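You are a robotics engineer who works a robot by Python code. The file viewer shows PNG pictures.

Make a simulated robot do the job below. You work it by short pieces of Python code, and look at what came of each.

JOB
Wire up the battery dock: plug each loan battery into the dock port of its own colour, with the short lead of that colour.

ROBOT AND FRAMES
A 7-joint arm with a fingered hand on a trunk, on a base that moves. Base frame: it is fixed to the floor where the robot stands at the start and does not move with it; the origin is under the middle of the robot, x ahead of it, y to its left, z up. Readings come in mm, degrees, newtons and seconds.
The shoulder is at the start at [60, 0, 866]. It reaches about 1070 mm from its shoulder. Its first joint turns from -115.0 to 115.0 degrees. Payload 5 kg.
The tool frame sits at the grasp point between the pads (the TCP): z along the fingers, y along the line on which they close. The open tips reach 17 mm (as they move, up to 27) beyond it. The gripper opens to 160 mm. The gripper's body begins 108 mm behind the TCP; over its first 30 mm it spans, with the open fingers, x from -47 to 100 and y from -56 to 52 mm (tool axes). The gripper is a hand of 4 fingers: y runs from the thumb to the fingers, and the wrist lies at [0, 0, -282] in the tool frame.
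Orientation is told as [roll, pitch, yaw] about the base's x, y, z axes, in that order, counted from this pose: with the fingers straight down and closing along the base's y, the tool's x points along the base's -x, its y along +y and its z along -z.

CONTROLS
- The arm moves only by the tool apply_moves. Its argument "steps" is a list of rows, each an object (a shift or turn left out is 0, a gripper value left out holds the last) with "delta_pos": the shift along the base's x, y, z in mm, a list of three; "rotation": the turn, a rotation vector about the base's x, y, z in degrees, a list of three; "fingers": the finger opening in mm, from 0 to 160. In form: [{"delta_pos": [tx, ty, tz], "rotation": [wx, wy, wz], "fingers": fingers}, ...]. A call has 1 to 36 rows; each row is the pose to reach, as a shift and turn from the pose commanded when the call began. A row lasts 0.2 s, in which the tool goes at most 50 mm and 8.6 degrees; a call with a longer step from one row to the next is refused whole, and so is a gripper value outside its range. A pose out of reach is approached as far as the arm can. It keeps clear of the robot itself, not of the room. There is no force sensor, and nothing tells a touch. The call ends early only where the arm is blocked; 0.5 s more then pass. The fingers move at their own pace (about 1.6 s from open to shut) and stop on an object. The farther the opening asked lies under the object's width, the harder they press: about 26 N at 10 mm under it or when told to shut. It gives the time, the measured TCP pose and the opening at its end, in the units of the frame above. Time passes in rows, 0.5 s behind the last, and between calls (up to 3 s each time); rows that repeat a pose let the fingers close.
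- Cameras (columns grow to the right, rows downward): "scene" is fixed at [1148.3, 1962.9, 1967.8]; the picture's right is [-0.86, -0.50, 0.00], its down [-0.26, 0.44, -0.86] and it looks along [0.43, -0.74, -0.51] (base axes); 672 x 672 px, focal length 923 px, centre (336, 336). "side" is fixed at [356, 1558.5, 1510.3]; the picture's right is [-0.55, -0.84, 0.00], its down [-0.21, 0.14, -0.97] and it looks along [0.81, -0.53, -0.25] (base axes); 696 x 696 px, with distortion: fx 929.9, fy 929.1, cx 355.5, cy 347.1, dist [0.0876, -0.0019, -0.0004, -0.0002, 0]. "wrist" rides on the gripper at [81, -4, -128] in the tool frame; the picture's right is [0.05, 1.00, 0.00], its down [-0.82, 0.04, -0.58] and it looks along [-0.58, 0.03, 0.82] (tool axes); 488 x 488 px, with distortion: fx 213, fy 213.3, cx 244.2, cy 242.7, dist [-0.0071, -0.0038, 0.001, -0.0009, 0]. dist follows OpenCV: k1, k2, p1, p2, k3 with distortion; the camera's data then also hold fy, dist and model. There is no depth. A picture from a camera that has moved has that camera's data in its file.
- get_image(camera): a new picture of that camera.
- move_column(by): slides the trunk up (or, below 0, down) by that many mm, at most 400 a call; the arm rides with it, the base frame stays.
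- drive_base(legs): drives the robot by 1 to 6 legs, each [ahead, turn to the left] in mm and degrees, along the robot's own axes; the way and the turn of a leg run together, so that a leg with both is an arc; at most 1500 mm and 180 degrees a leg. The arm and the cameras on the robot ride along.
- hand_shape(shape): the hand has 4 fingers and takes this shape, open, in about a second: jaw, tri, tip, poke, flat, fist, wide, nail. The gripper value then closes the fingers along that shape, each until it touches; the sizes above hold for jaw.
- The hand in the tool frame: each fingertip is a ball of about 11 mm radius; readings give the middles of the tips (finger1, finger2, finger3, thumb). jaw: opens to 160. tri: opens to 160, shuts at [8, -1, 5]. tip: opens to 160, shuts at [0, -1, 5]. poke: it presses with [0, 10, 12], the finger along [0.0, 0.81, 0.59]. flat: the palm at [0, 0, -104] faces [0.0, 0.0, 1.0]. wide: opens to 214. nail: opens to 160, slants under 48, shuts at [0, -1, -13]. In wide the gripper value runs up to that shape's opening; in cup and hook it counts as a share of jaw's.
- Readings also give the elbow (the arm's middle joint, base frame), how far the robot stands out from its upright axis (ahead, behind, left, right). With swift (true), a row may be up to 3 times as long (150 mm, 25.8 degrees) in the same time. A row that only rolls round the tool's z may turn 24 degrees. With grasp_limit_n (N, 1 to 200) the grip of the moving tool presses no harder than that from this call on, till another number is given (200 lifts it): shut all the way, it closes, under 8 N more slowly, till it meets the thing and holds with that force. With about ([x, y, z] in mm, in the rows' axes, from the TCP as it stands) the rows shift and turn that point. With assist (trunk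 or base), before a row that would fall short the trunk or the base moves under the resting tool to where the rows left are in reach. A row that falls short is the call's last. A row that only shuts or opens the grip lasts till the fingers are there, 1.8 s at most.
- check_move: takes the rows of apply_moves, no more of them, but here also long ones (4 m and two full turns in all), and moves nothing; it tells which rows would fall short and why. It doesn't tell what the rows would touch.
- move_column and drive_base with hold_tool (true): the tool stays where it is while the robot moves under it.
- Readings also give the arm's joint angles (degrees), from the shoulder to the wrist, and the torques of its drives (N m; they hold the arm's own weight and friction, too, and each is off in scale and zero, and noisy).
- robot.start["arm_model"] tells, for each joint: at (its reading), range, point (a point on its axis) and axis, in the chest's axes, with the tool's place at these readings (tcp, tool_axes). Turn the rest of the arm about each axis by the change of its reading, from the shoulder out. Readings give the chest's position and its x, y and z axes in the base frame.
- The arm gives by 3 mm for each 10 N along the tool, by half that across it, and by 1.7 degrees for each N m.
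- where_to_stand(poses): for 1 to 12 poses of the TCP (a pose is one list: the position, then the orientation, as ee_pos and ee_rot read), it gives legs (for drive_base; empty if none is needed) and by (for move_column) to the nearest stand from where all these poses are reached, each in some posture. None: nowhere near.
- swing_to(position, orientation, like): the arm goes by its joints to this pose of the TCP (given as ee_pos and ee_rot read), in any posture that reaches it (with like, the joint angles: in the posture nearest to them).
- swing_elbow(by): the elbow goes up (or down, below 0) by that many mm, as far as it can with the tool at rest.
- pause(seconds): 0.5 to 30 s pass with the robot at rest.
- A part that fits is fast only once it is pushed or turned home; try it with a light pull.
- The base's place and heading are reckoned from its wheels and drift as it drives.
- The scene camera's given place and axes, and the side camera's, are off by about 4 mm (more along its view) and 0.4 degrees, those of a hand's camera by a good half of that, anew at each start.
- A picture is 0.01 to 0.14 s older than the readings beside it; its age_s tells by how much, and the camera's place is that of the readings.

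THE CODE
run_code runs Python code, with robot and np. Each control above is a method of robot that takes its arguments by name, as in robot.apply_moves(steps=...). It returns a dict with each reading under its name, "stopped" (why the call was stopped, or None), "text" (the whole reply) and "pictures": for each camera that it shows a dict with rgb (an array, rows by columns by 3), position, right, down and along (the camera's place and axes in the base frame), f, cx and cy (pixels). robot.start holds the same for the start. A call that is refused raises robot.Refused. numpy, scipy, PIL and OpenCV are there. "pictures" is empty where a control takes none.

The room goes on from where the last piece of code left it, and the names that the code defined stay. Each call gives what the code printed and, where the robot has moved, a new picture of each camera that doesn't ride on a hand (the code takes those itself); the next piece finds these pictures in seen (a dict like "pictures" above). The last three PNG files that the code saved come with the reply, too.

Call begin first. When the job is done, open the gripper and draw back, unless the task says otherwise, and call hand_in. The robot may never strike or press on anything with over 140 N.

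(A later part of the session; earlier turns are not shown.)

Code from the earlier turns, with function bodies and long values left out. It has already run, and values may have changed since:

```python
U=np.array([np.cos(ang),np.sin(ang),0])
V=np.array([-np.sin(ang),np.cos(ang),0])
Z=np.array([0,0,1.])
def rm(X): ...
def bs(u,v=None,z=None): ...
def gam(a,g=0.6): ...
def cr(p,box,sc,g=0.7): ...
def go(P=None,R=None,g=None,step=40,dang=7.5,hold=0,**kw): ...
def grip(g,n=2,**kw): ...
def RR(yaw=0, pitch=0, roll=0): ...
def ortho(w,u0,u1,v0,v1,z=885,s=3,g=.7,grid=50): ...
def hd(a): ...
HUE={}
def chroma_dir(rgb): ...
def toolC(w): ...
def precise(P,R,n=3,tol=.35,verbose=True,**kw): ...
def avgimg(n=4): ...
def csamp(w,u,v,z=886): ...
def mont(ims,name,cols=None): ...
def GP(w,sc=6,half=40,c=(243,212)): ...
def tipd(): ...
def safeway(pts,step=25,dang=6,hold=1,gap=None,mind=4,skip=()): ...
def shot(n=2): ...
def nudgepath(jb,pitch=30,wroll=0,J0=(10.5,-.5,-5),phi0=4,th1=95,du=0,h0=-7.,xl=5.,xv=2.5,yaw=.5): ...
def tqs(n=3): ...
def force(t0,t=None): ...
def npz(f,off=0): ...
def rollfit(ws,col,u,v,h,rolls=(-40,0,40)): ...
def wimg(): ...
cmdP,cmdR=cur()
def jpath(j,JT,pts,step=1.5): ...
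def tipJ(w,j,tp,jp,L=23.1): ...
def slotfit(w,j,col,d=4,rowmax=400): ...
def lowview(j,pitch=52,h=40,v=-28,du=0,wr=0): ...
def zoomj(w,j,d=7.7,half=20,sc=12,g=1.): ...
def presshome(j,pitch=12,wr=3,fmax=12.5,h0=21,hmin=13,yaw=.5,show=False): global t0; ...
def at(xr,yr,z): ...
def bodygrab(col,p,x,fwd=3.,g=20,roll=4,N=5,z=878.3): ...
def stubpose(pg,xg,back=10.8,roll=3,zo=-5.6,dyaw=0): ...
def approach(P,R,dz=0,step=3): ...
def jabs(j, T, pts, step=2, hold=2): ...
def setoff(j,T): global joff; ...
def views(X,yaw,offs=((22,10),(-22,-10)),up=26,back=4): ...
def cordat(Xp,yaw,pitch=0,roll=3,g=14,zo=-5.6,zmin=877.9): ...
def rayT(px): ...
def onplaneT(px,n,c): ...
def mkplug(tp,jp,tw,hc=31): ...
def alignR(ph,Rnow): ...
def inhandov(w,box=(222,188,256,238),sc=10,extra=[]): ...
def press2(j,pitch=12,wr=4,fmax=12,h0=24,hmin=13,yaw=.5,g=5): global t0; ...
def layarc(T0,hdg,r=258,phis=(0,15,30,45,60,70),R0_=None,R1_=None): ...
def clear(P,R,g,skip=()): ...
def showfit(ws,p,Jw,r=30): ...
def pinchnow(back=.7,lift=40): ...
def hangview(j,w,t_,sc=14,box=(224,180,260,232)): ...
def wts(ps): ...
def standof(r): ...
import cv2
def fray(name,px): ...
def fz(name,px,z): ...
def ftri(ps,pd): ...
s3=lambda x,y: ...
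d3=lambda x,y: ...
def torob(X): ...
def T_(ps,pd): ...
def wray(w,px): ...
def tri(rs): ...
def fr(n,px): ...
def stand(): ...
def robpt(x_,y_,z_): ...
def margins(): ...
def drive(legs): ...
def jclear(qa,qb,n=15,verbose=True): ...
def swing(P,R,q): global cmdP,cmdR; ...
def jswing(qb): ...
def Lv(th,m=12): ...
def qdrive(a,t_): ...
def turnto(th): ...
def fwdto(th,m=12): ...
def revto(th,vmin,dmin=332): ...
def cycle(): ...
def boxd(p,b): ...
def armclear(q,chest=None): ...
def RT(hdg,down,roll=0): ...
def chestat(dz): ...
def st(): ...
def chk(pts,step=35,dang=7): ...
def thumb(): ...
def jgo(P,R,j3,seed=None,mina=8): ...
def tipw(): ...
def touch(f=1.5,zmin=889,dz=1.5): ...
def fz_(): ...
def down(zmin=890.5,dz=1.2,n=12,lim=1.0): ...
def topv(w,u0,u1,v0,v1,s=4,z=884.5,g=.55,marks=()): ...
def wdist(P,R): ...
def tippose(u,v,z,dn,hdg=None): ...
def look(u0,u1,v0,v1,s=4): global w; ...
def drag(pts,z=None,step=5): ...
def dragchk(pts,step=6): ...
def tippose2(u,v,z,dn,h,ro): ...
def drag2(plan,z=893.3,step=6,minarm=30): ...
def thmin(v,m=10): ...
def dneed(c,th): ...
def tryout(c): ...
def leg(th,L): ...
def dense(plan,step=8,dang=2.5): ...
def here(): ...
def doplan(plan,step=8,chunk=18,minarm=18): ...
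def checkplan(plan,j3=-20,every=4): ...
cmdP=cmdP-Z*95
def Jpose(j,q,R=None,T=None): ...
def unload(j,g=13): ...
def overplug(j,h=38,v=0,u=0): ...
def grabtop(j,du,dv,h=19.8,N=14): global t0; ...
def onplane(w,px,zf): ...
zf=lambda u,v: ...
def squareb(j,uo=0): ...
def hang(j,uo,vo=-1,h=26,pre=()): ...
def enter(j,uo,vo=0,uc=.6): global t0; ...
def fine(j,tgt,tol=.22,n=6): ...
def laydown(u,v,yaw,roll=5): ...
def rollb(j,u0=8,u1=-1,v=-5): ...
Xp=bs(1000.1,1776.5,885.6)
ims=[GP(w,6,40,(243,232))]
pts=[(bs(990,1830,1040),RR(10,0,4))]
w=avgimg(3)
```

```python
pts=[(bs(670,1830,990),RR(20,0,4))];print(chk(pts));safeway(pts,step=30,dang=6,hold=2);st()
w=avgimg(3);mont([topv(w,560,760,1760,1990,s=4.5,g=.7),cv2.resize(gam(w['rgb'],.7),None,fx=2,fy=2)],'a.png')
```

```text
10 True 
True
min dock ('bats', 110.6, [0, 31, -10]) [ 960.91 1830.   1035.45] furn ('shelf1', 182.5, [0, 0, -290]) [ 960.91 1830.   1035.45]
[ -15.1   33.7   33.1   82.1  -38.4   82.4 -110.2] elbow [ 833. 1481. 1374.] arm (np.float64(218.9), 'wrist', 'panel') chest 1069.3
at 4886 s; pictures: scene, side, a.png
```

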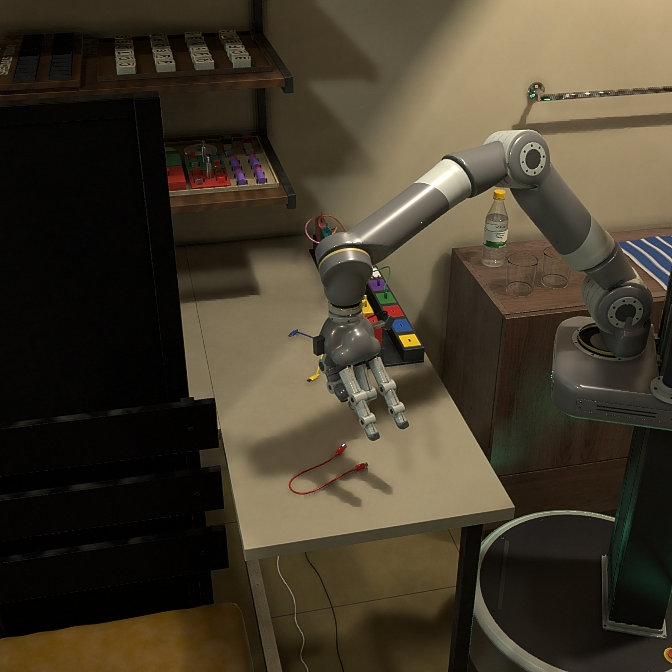

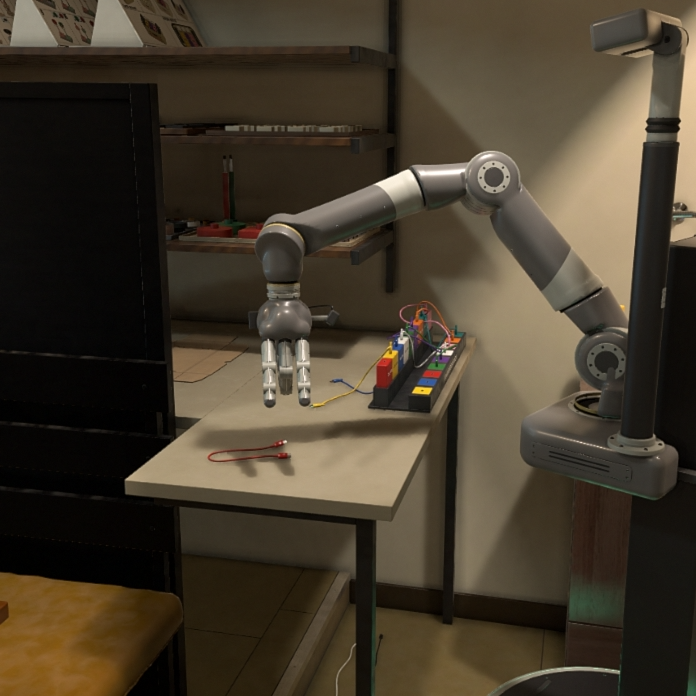

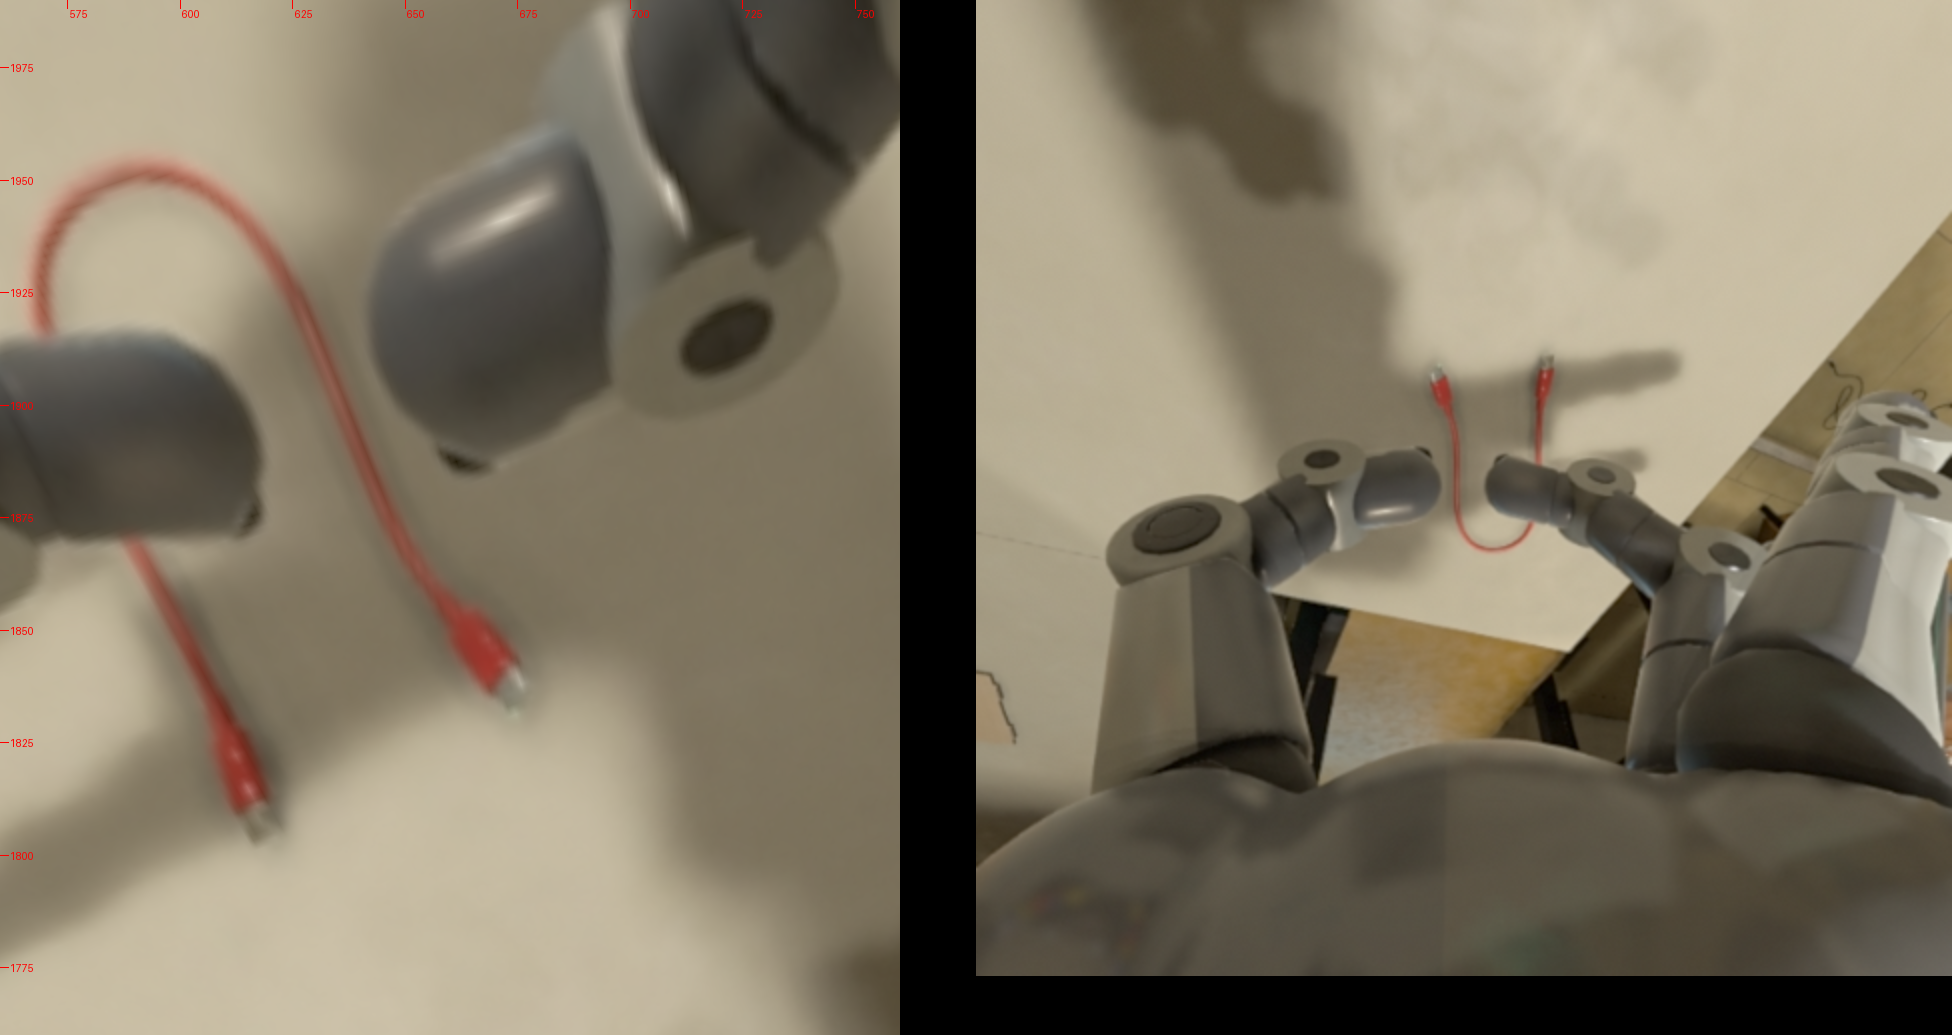

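```python
HUE['red']=(chroma_dir(csamp(w,668,1845)),.06,.75);print(HUE['red'])
ws=views(bs(662,1855,884.5),33,offs=((0,10),(0,-2)))
p,x=rollfit(ws,'red',668,1845,303,rolls=(-40,0,40));Jw=p[0]-15.4*p[1][:,0];print(x,rm(Jw));showfit(ws,p,Jw);st()
```

```text
(array([ 0.82, -0.37, -0.45]), 0.06, 0.75)
min dock ('bats', 211.6, [88, -4, -137]) [ 659.82 1858.35  910.5 ] furn ('chair', 159.3, [-20, -26, -125]) [ 659.82 1858.35  910.5 ]
min dock ('bats', 217.6, [88, -4, -137]) [ 659.82 1858.35  910.5 ] furn ('chair', 164.3, [-20, -26, -125]) [ 659.82 1858.35  910.5 ]
fit [ 668.25 1843.53  886.98  306.63   -0.    -37.67] 88.4
fit [ 668.32 1843.23  887.04  305.87   -0.1    38.87] 109.4
fit [ 668.35 1843.18  887.09  305.8    -0.15   40.09] 105.6
[ 668.32 1843.23  887.04  305.87   -0.1    38.87] [ 663.81 1849.47  887.03]
[ -20.1   41.3   30.9   81.7  -45.1   73.8 -113.5] elbow [ 817. 1520. 1339.] arm (np.float64(213.1), 'wrist', 'panel') chest 1069.3
at 4890 s; pictures: scene, side, a.png
```

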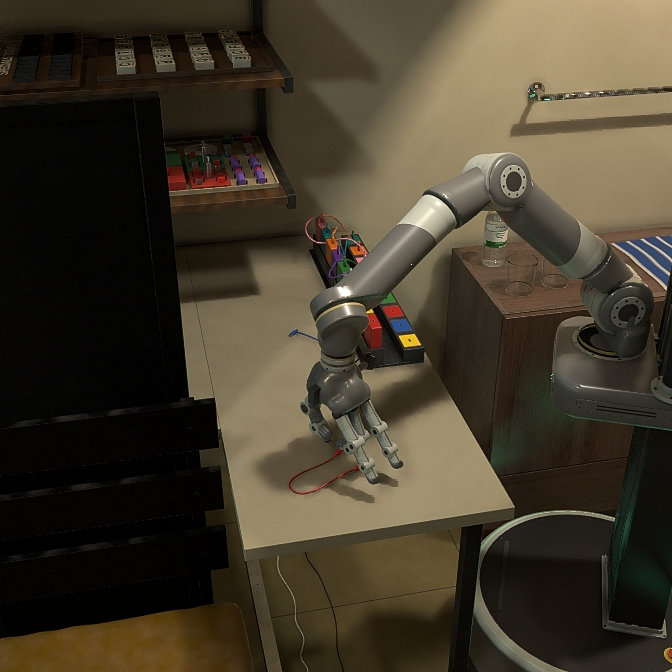

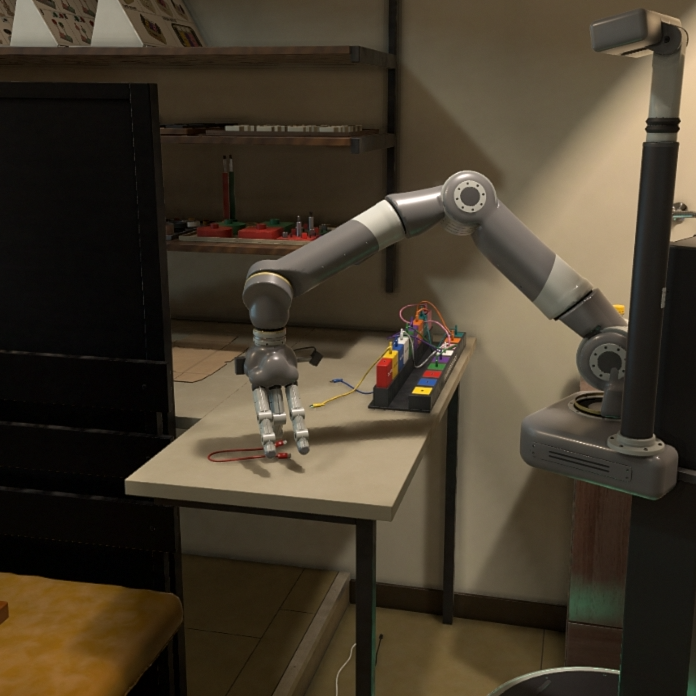

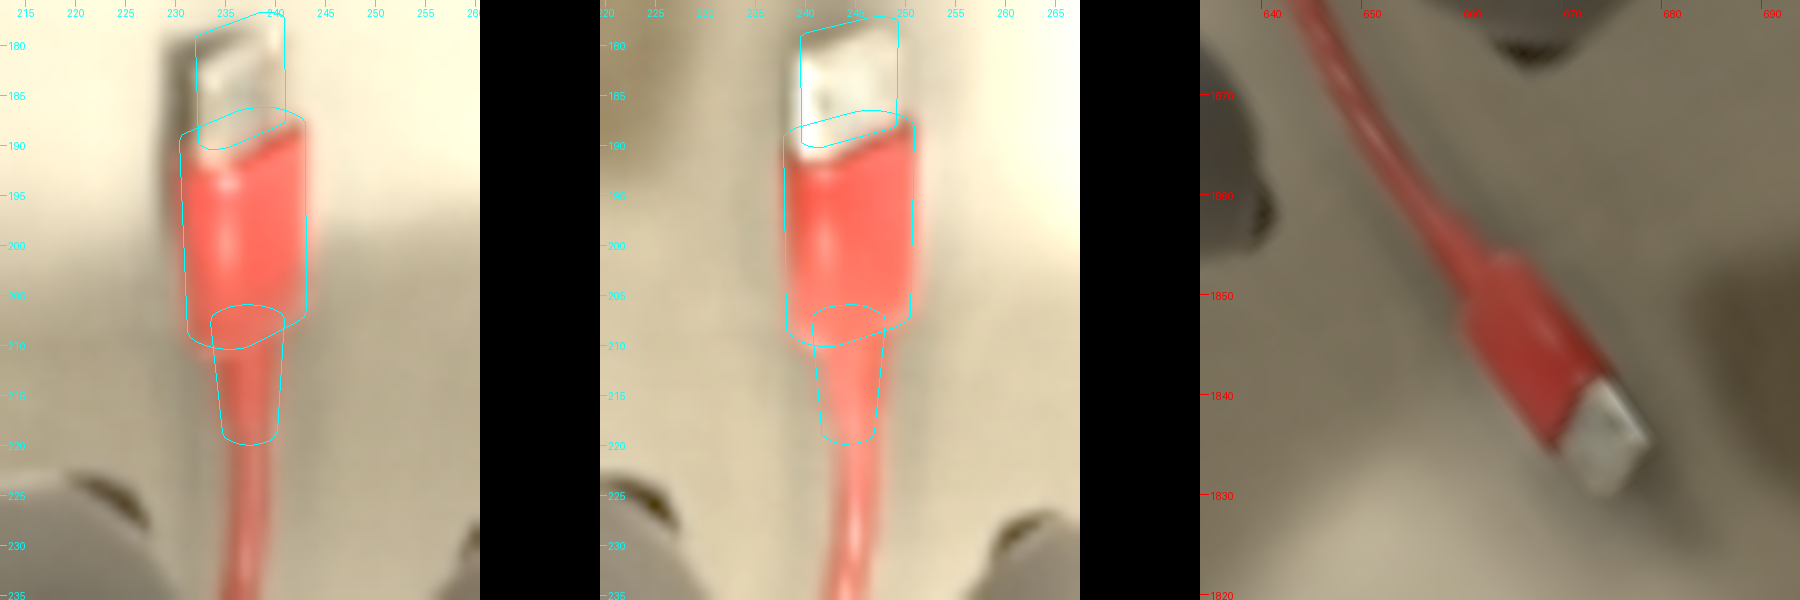

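```python
def bendplug(Jw,h,side=-1,d=12,roll=4,yaw=None):
    yaw=h-270 if yaw is None else yaw
    Xt=Jw+hd(h)*19;Xt[2]=885.5
    w=cordat(Xt,yaw,roll=roll,g=16,zo=-4.5)
    go(cmdP+hd(h+90)*side*d,step=2,hold=2);i1=GP(wimg(),6,40,(243,240))
    go(cmdP-hd(h+90)*side*3+Z*3,step=2,hold=0);go(cmdP+Z*20,step=6,hold=1);grip(14,1);return [GP(w,6,40,(243,240)),i1]
mont(bendplug(Jw,305.9),'b.png')
ws=views(bs(657,1859,884.5),33,offs=((0,10),(0,-2)))
p,x=rollfit(ws,'red',665,1842,283,rolls=(-30,0,30));Jw=p[0]-15.4*p[1][:,0];print(x,rm(Jw));showfit(ws,p,Jw)
```

```text
min dock ('bats', 196.9, [88, -4, -137]) [ 672.84 1836.17  896.69] furn ('chair', 176.6, [-20, -26, -125]) [ 662.43 1853.92  907.74]
min dock ('bats', 194.5, [88, -4, -137]) [ 672.84 1836.17  885.69] furn ('chair', 185.5, [-20, -26, -125]) [ 672.84 1836.17  885.69]
[ 674.17 1834.17  881.39] pinch pt [ 0.5  -0.32 -4.14] J [-18.51  -0.13  -5.55]
min dock ('bats', 204.8, [88, -4, -137]) [ 665.42 1836.14  905.9 ] furn ('chair', 155.4, [-20, -26, -125]) [ 654.82 1862.35  910.5 ]
min dock ('bats', 223.3, [88, -4, -137]) [ 654.82 1862.35  910.5 ] furn ('chair', 160.4, [-20, -26, -125]) [ 654.82 1862.35  910.5 ]
fit [ 664.54 1841.91  887.3   301.02   -0.17  -47.59] 103.5
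fit [ 664.35 1842.16  887.31  300.9    -0.14  -47.95] 107.8
fit [ 664.26 1842.07  887.19  301.1    -0.59   41.  ] 120.0
[ 664.26 1842.07  887.19  301.1    -0.59   41.  ] [ 660.28 1848.66  887.11]
at 4901 s; pictures: scene, side, b.png, a.png
```

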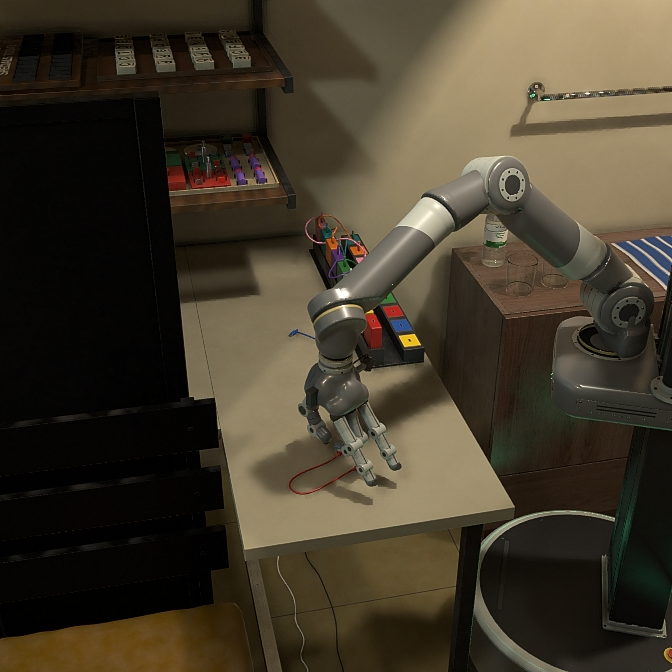

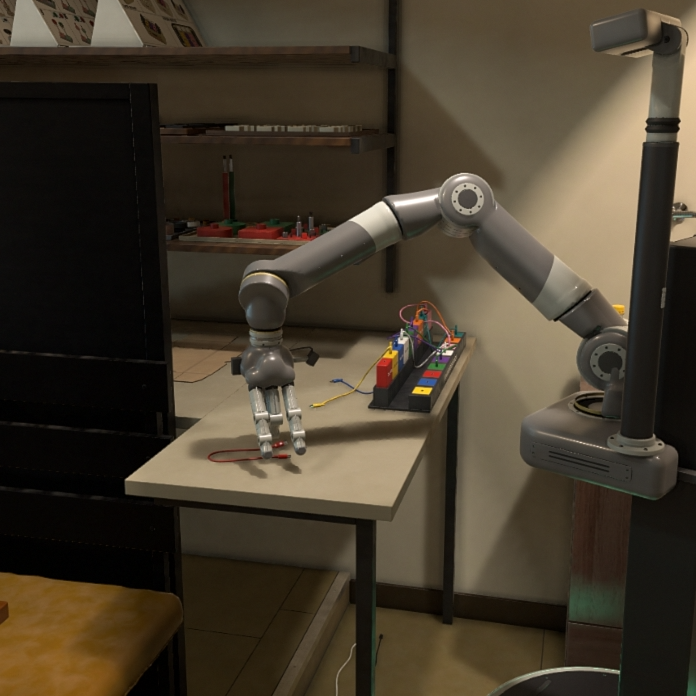

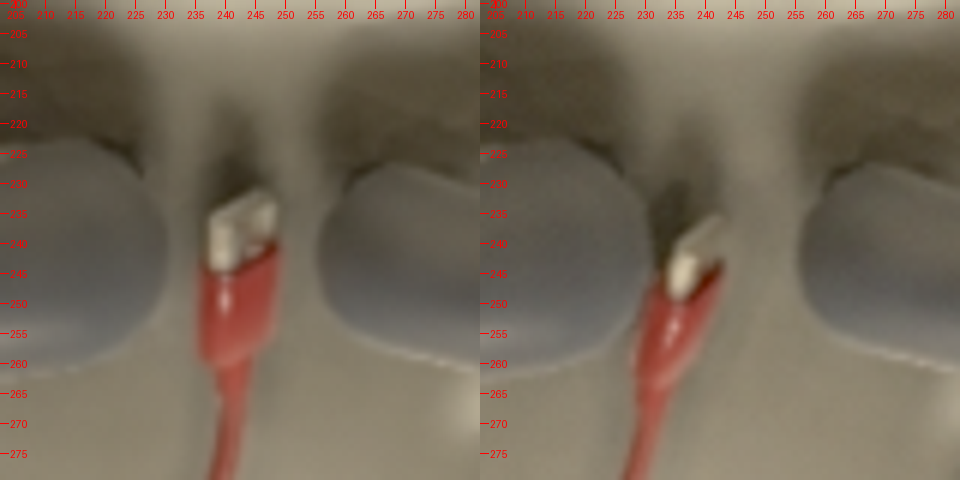

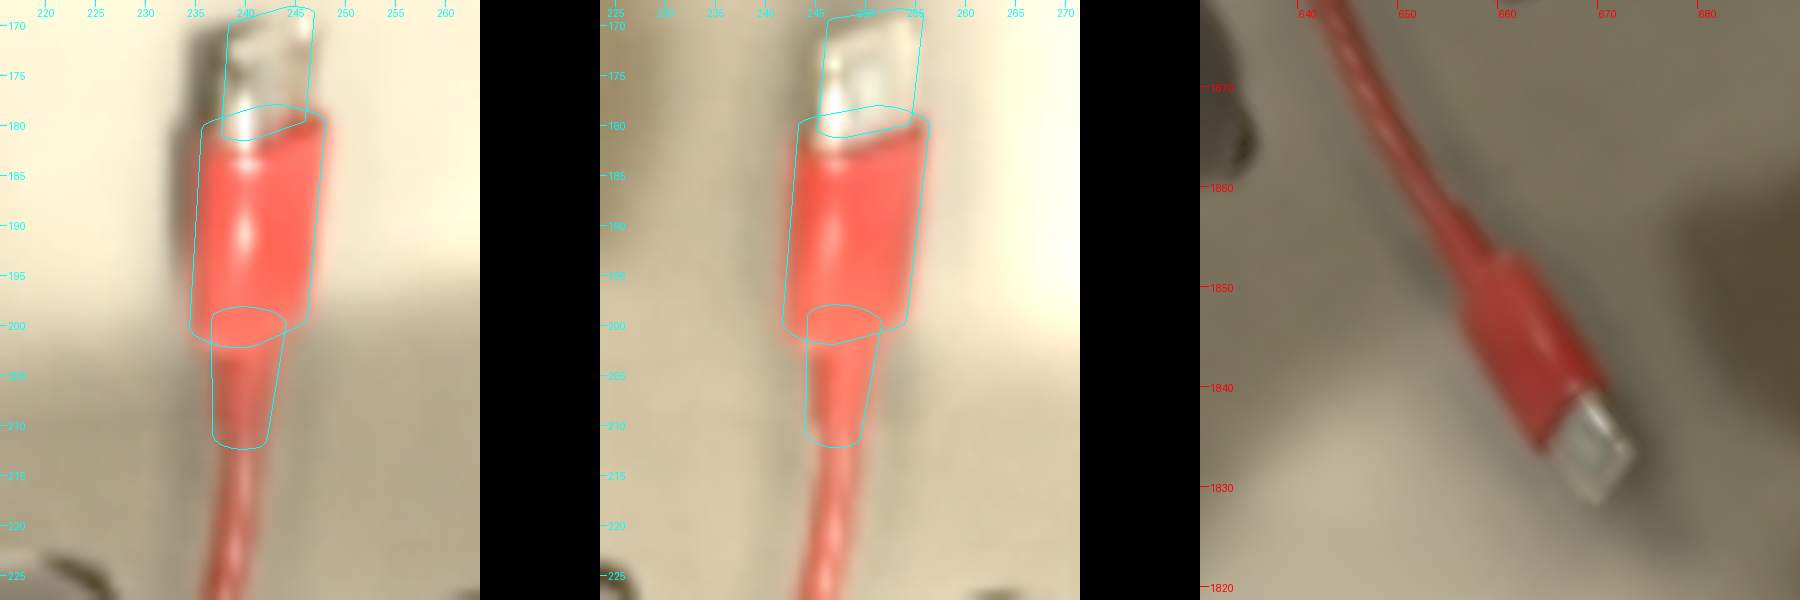

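```python
Xp=Jw+hd(121)*13;Xp[2]=884.8
w=cordat(Xp,31,roll=5)
q=rm(Jw);mont([GP(w,9),ortho(w,q[0]-35,q[0]+25,q[1]-30,q[1]+30,z=886,s=12,grid=10)],'a.png')
```

```text
min dock ('bats', 223.7, [88, -4, -137]) [ 652.7  1860.04  893.41] furn ('chair', 162.5, [-20, -26, -125]) [ 652.7  1860.04  893.41]
min dock ('bats', 221.7, [88, -4, -137]) [ 652.7  1860.04  882.41] furn ('chair', 161.9, [-20, -26, -125]) [ 652.7  1860.04  882.41]
[ 651.36 1859.9   879.25] pinch pt [ 1.21 -1.41 -5.68] J [14.21 -1.24 -8.01]
at 4905 s; pictures: scene, side, a.png
```

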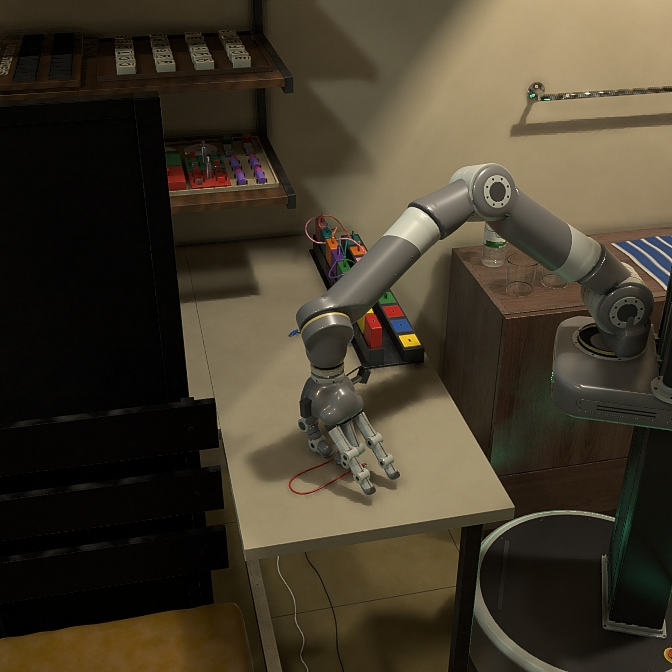

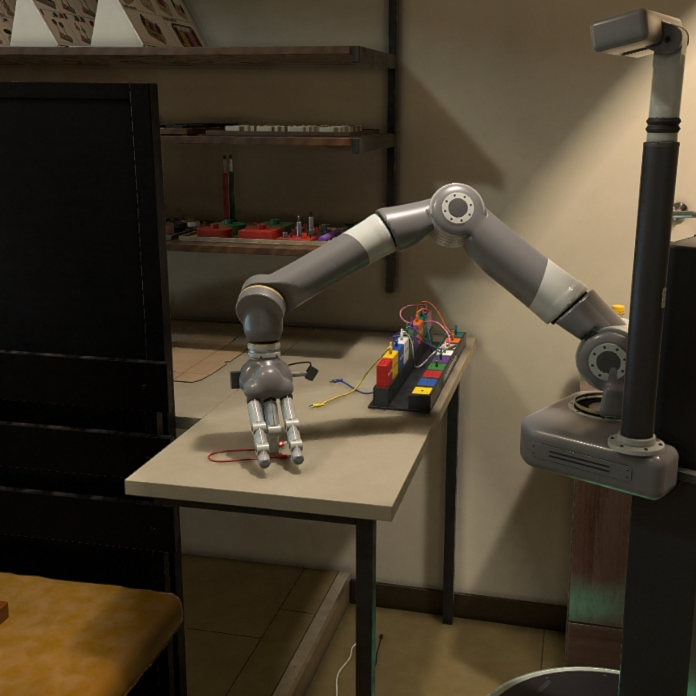

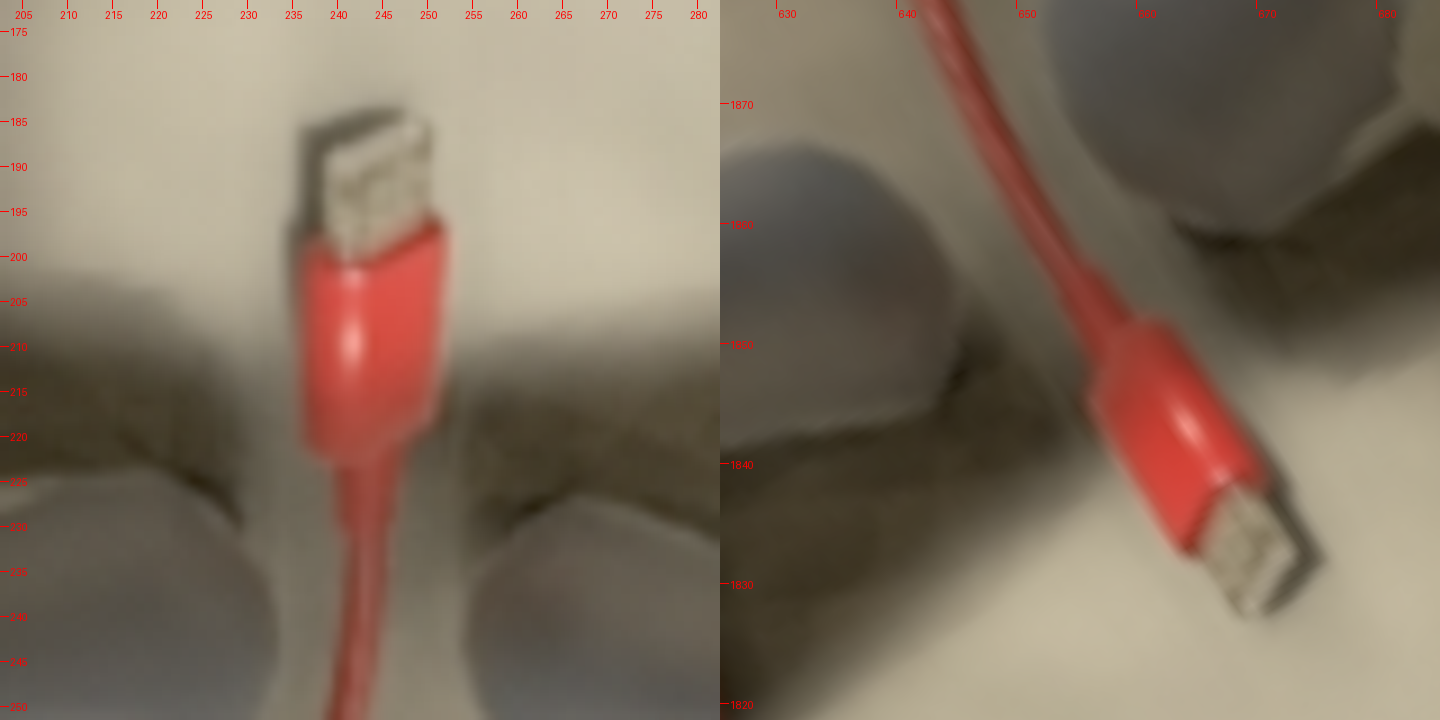

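```python
pinchnow(-.6)
```

```text
shut 19.8
19.2
at 4911 s; pictures: scene, side, a.png
```

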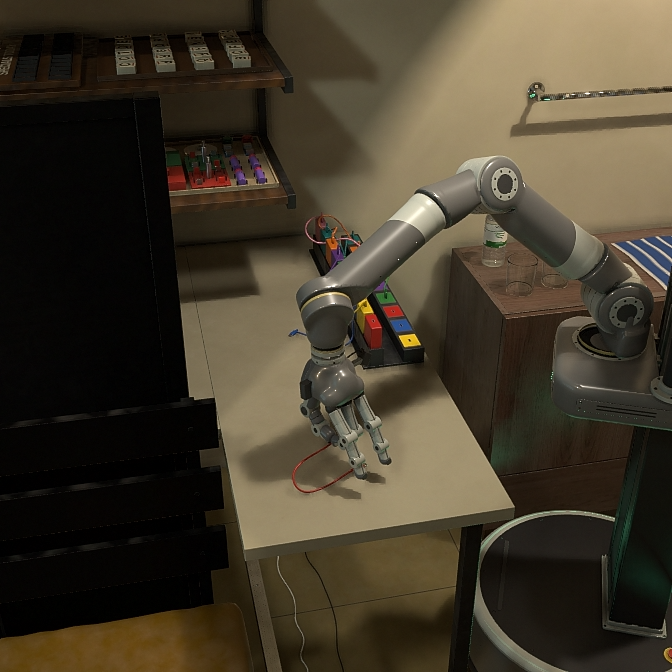

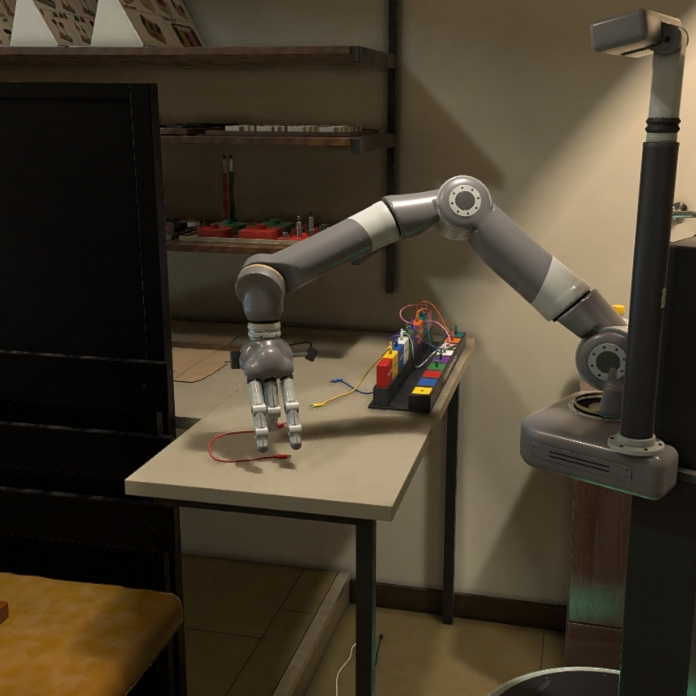

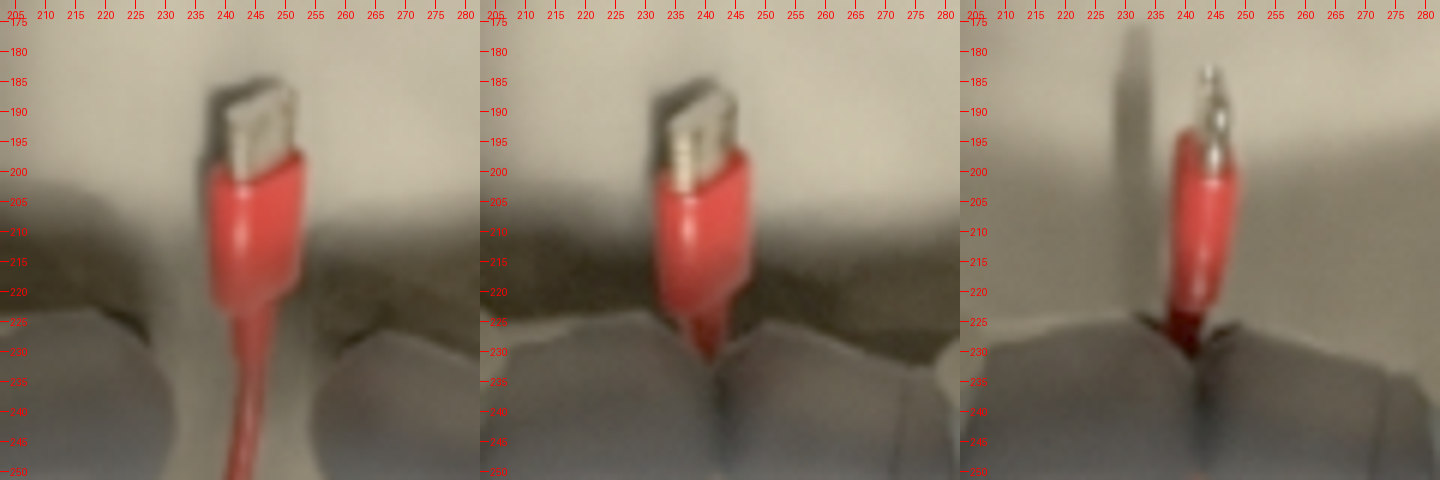

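```python
Rn,npose,th0,th1=nudgepath(9,30,3,J0=(13.0,-.9,-6.0),yaw=-3)
P0=npose(th0,0,12)
pts=[(bs(700,1830,960),RR(20,5,5)),(bs(850,1770,1005),RR(0,22,4)),(P0-U*40+Z*10,Rn),(P0,Rn)]
print(rm(P0),chk(pts));safeway(pts,step=14,dang=4,hold=3);st();print(tipd())
w=shot(3);mont([cr(w['rgb'],(205,165,285,245),8,.6),cv2.resize(gam(w['rgb'],.7),None,fx=1.6,fy=1.6)],'a.png')
```

```text
12 True 
[ 972.07 1764.17  987.92] True
min dock ('bats', 23.8, [0, -33, -13]) [ 972.07 1764.17  987.92] furn ('chair', 176.1, [-20, -26, -125]) [ 662.77 1854.48  926.32]
[  30.2    8.2   34.6  122.2   10.7   28.1 -130.2] elbow [ 870. 1309. 1447.] arm (np.float64(121.2), 'wrist', 'bats') chest 1069.6
19.2
at 4917 s; pictures: scene, side, a.png
```

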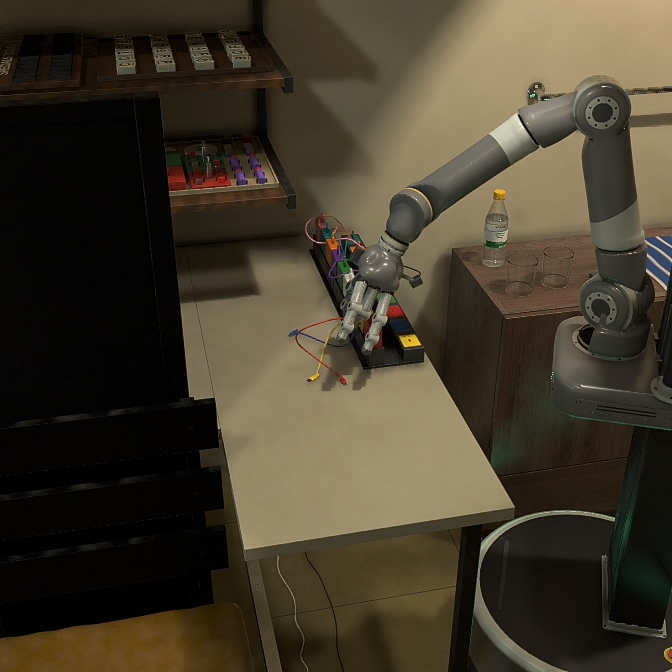

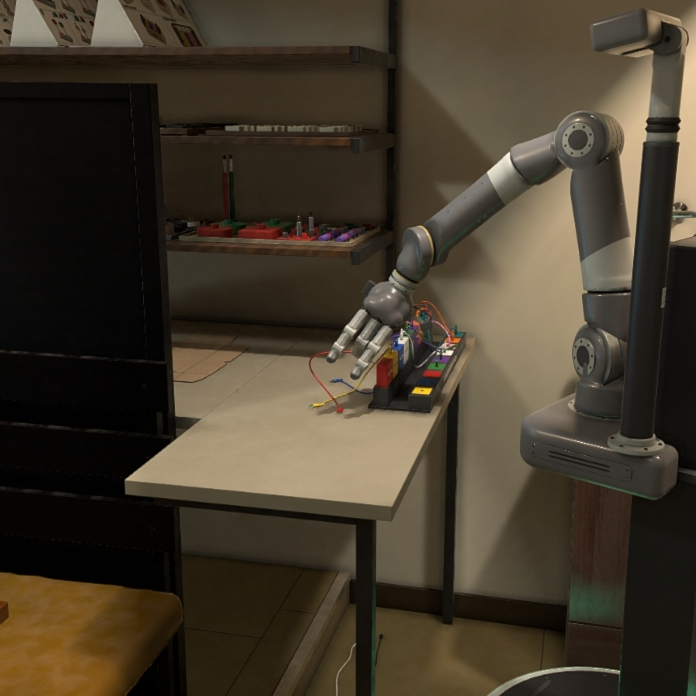

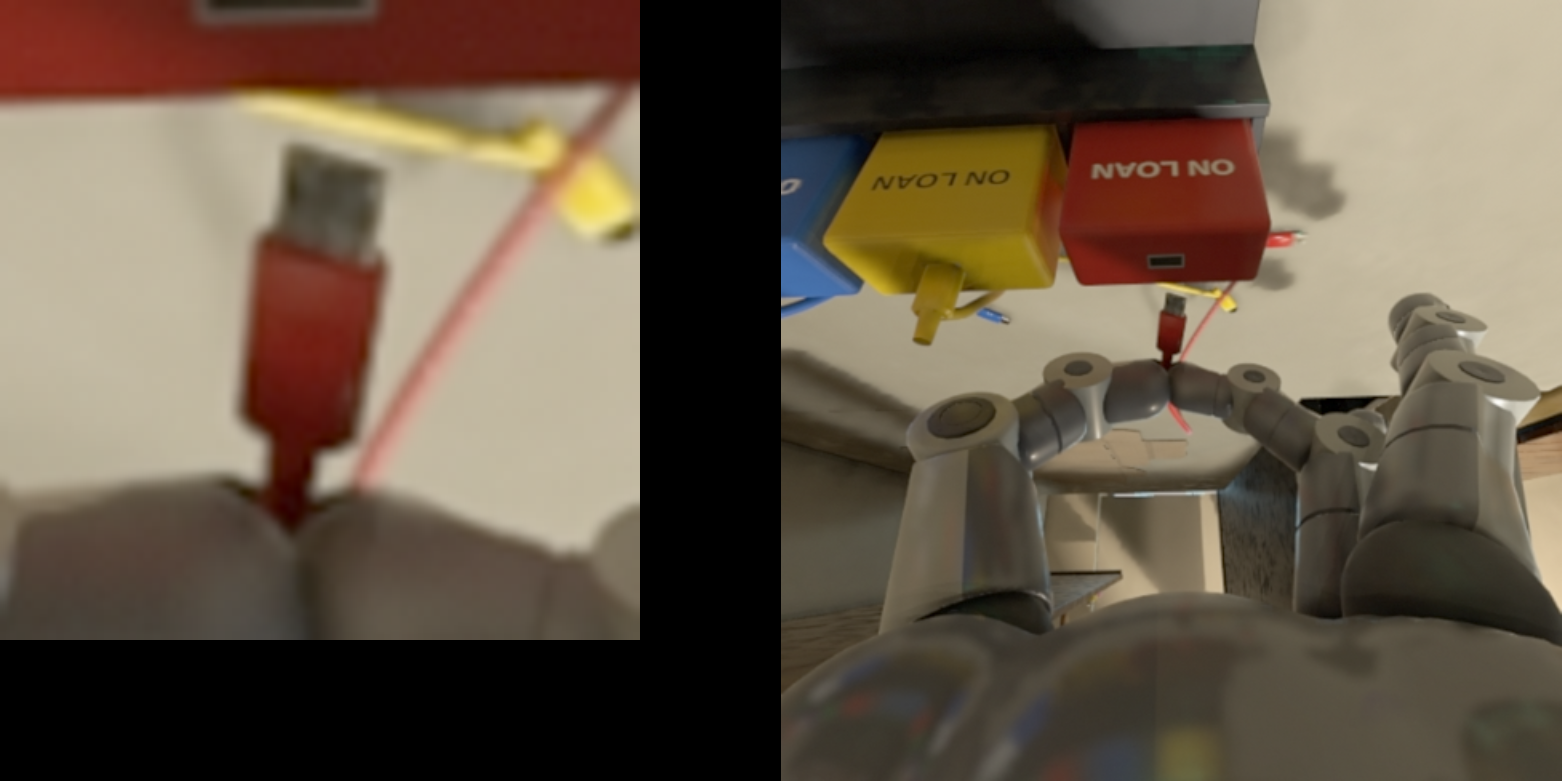

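```python
P0=npose(th0,0,6);go(P0+cmdP-toolC(w)[0],step=2,hold=2);precise(P0,Rn,n=2);noff=cmdP-P0;t0=tqs(3)
ims=[]
for f in (0,.12,.24,.36):
    go(npz(f),step=1.5,hold=2);w=avgimg(2);print(f,force(t0),tipd());ims.append(cr(w['rgb'],(205,165,285,245),5,.6))
mont(ims,'a.png')
```

```text
prec (0, 2) [ 0.32  0.98 -0.58] [-0.24  0.13  0.32]
 prec (0, 0) [-0.19  1.    1.2 ] [ 0.35  0.04 -0.1 ]
0 [ 0.11  0.42 -0.69] 19.2
0.12 [ 0.34  0.66 -1.82] 19.2
0.24 [-0.    0.71 -1.49] 19.2
0.36 [ 0.35  0.64 -1.31] 19.2
at 4926 s; pictures: scene, side, a.png
```

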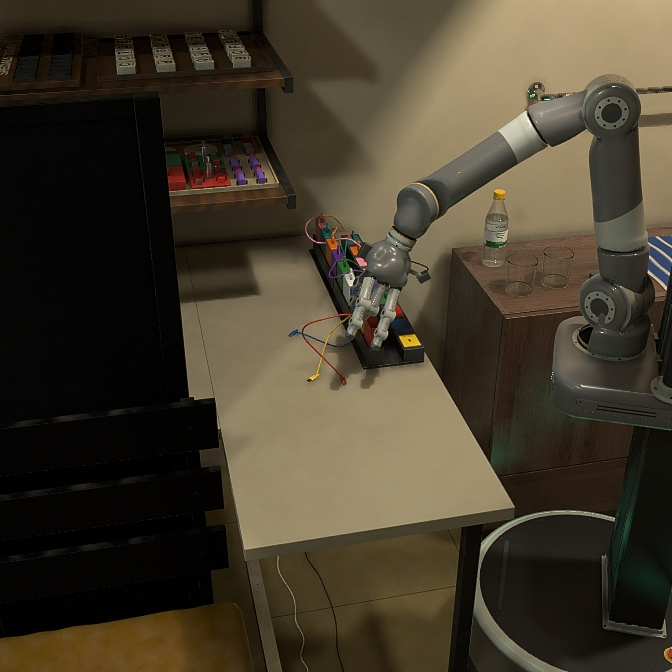

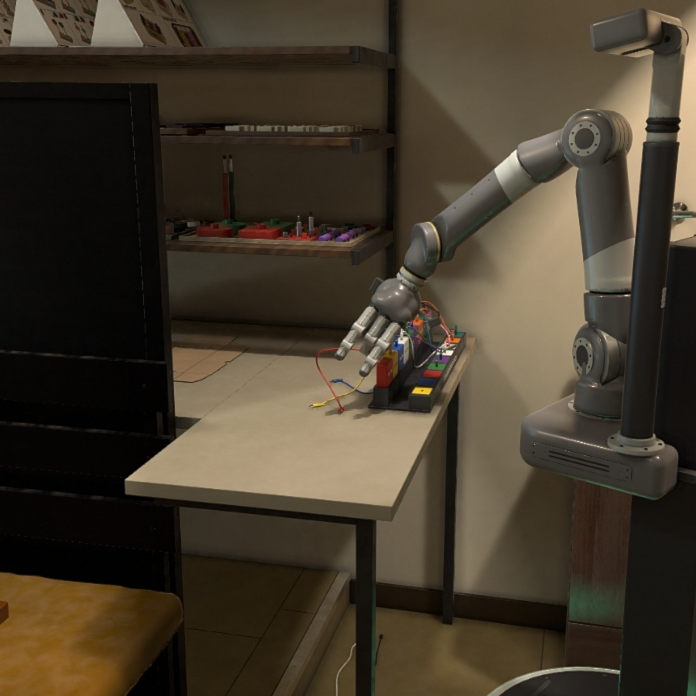

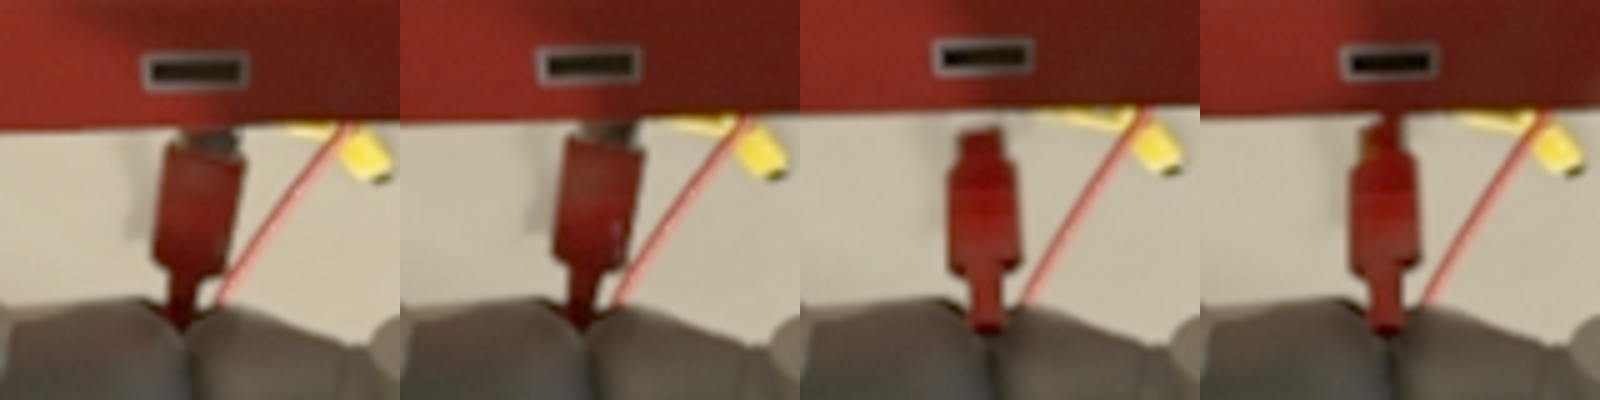

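```python
JT=np.array([12.8,-.5,-4.1]);j=9
pts=[(cmdP+Z*22+V*2,cmdR),Jpose(9,(0,10,36)),Jpose(9,(0,-22,34))]
if chk(pts):
    safeway(pts,step=6,dang=3,hold=3);st();setoff(9,JT)
    ims=squareb(9);ims+=hang(9,0,-1,26,pre=[(0,1,23.5)]);mont(ims,'a.png',5);print(tipd())
```

```text
4 True 
min dock ('bats', 20.4, [0, -33, -13]) [ 972.87 1746.97 1000.85] furn ('bracket', 198.0, [-20, -26, -125]) [ 972.05 1728.83 1017.79]
[  37.8    3.8   32.9  120.    12.3   54.  -149.8] elbow [ 852. 1284. 1453.] arm (np.float64(149.4), 'wrist', 'cords') chest 1069.7
joff [-0.15  0.29  0.3 ] [  0.08 -22.3   33.72]
[ -0.6  -22.8   17.19]
[-0.39 -6.78 16.74]
[ 0.1   1.49 19.6 ]
[-1.04 -1.8  25.81]
19.2
at 4939 s; pictures: scene, side, a.png
```

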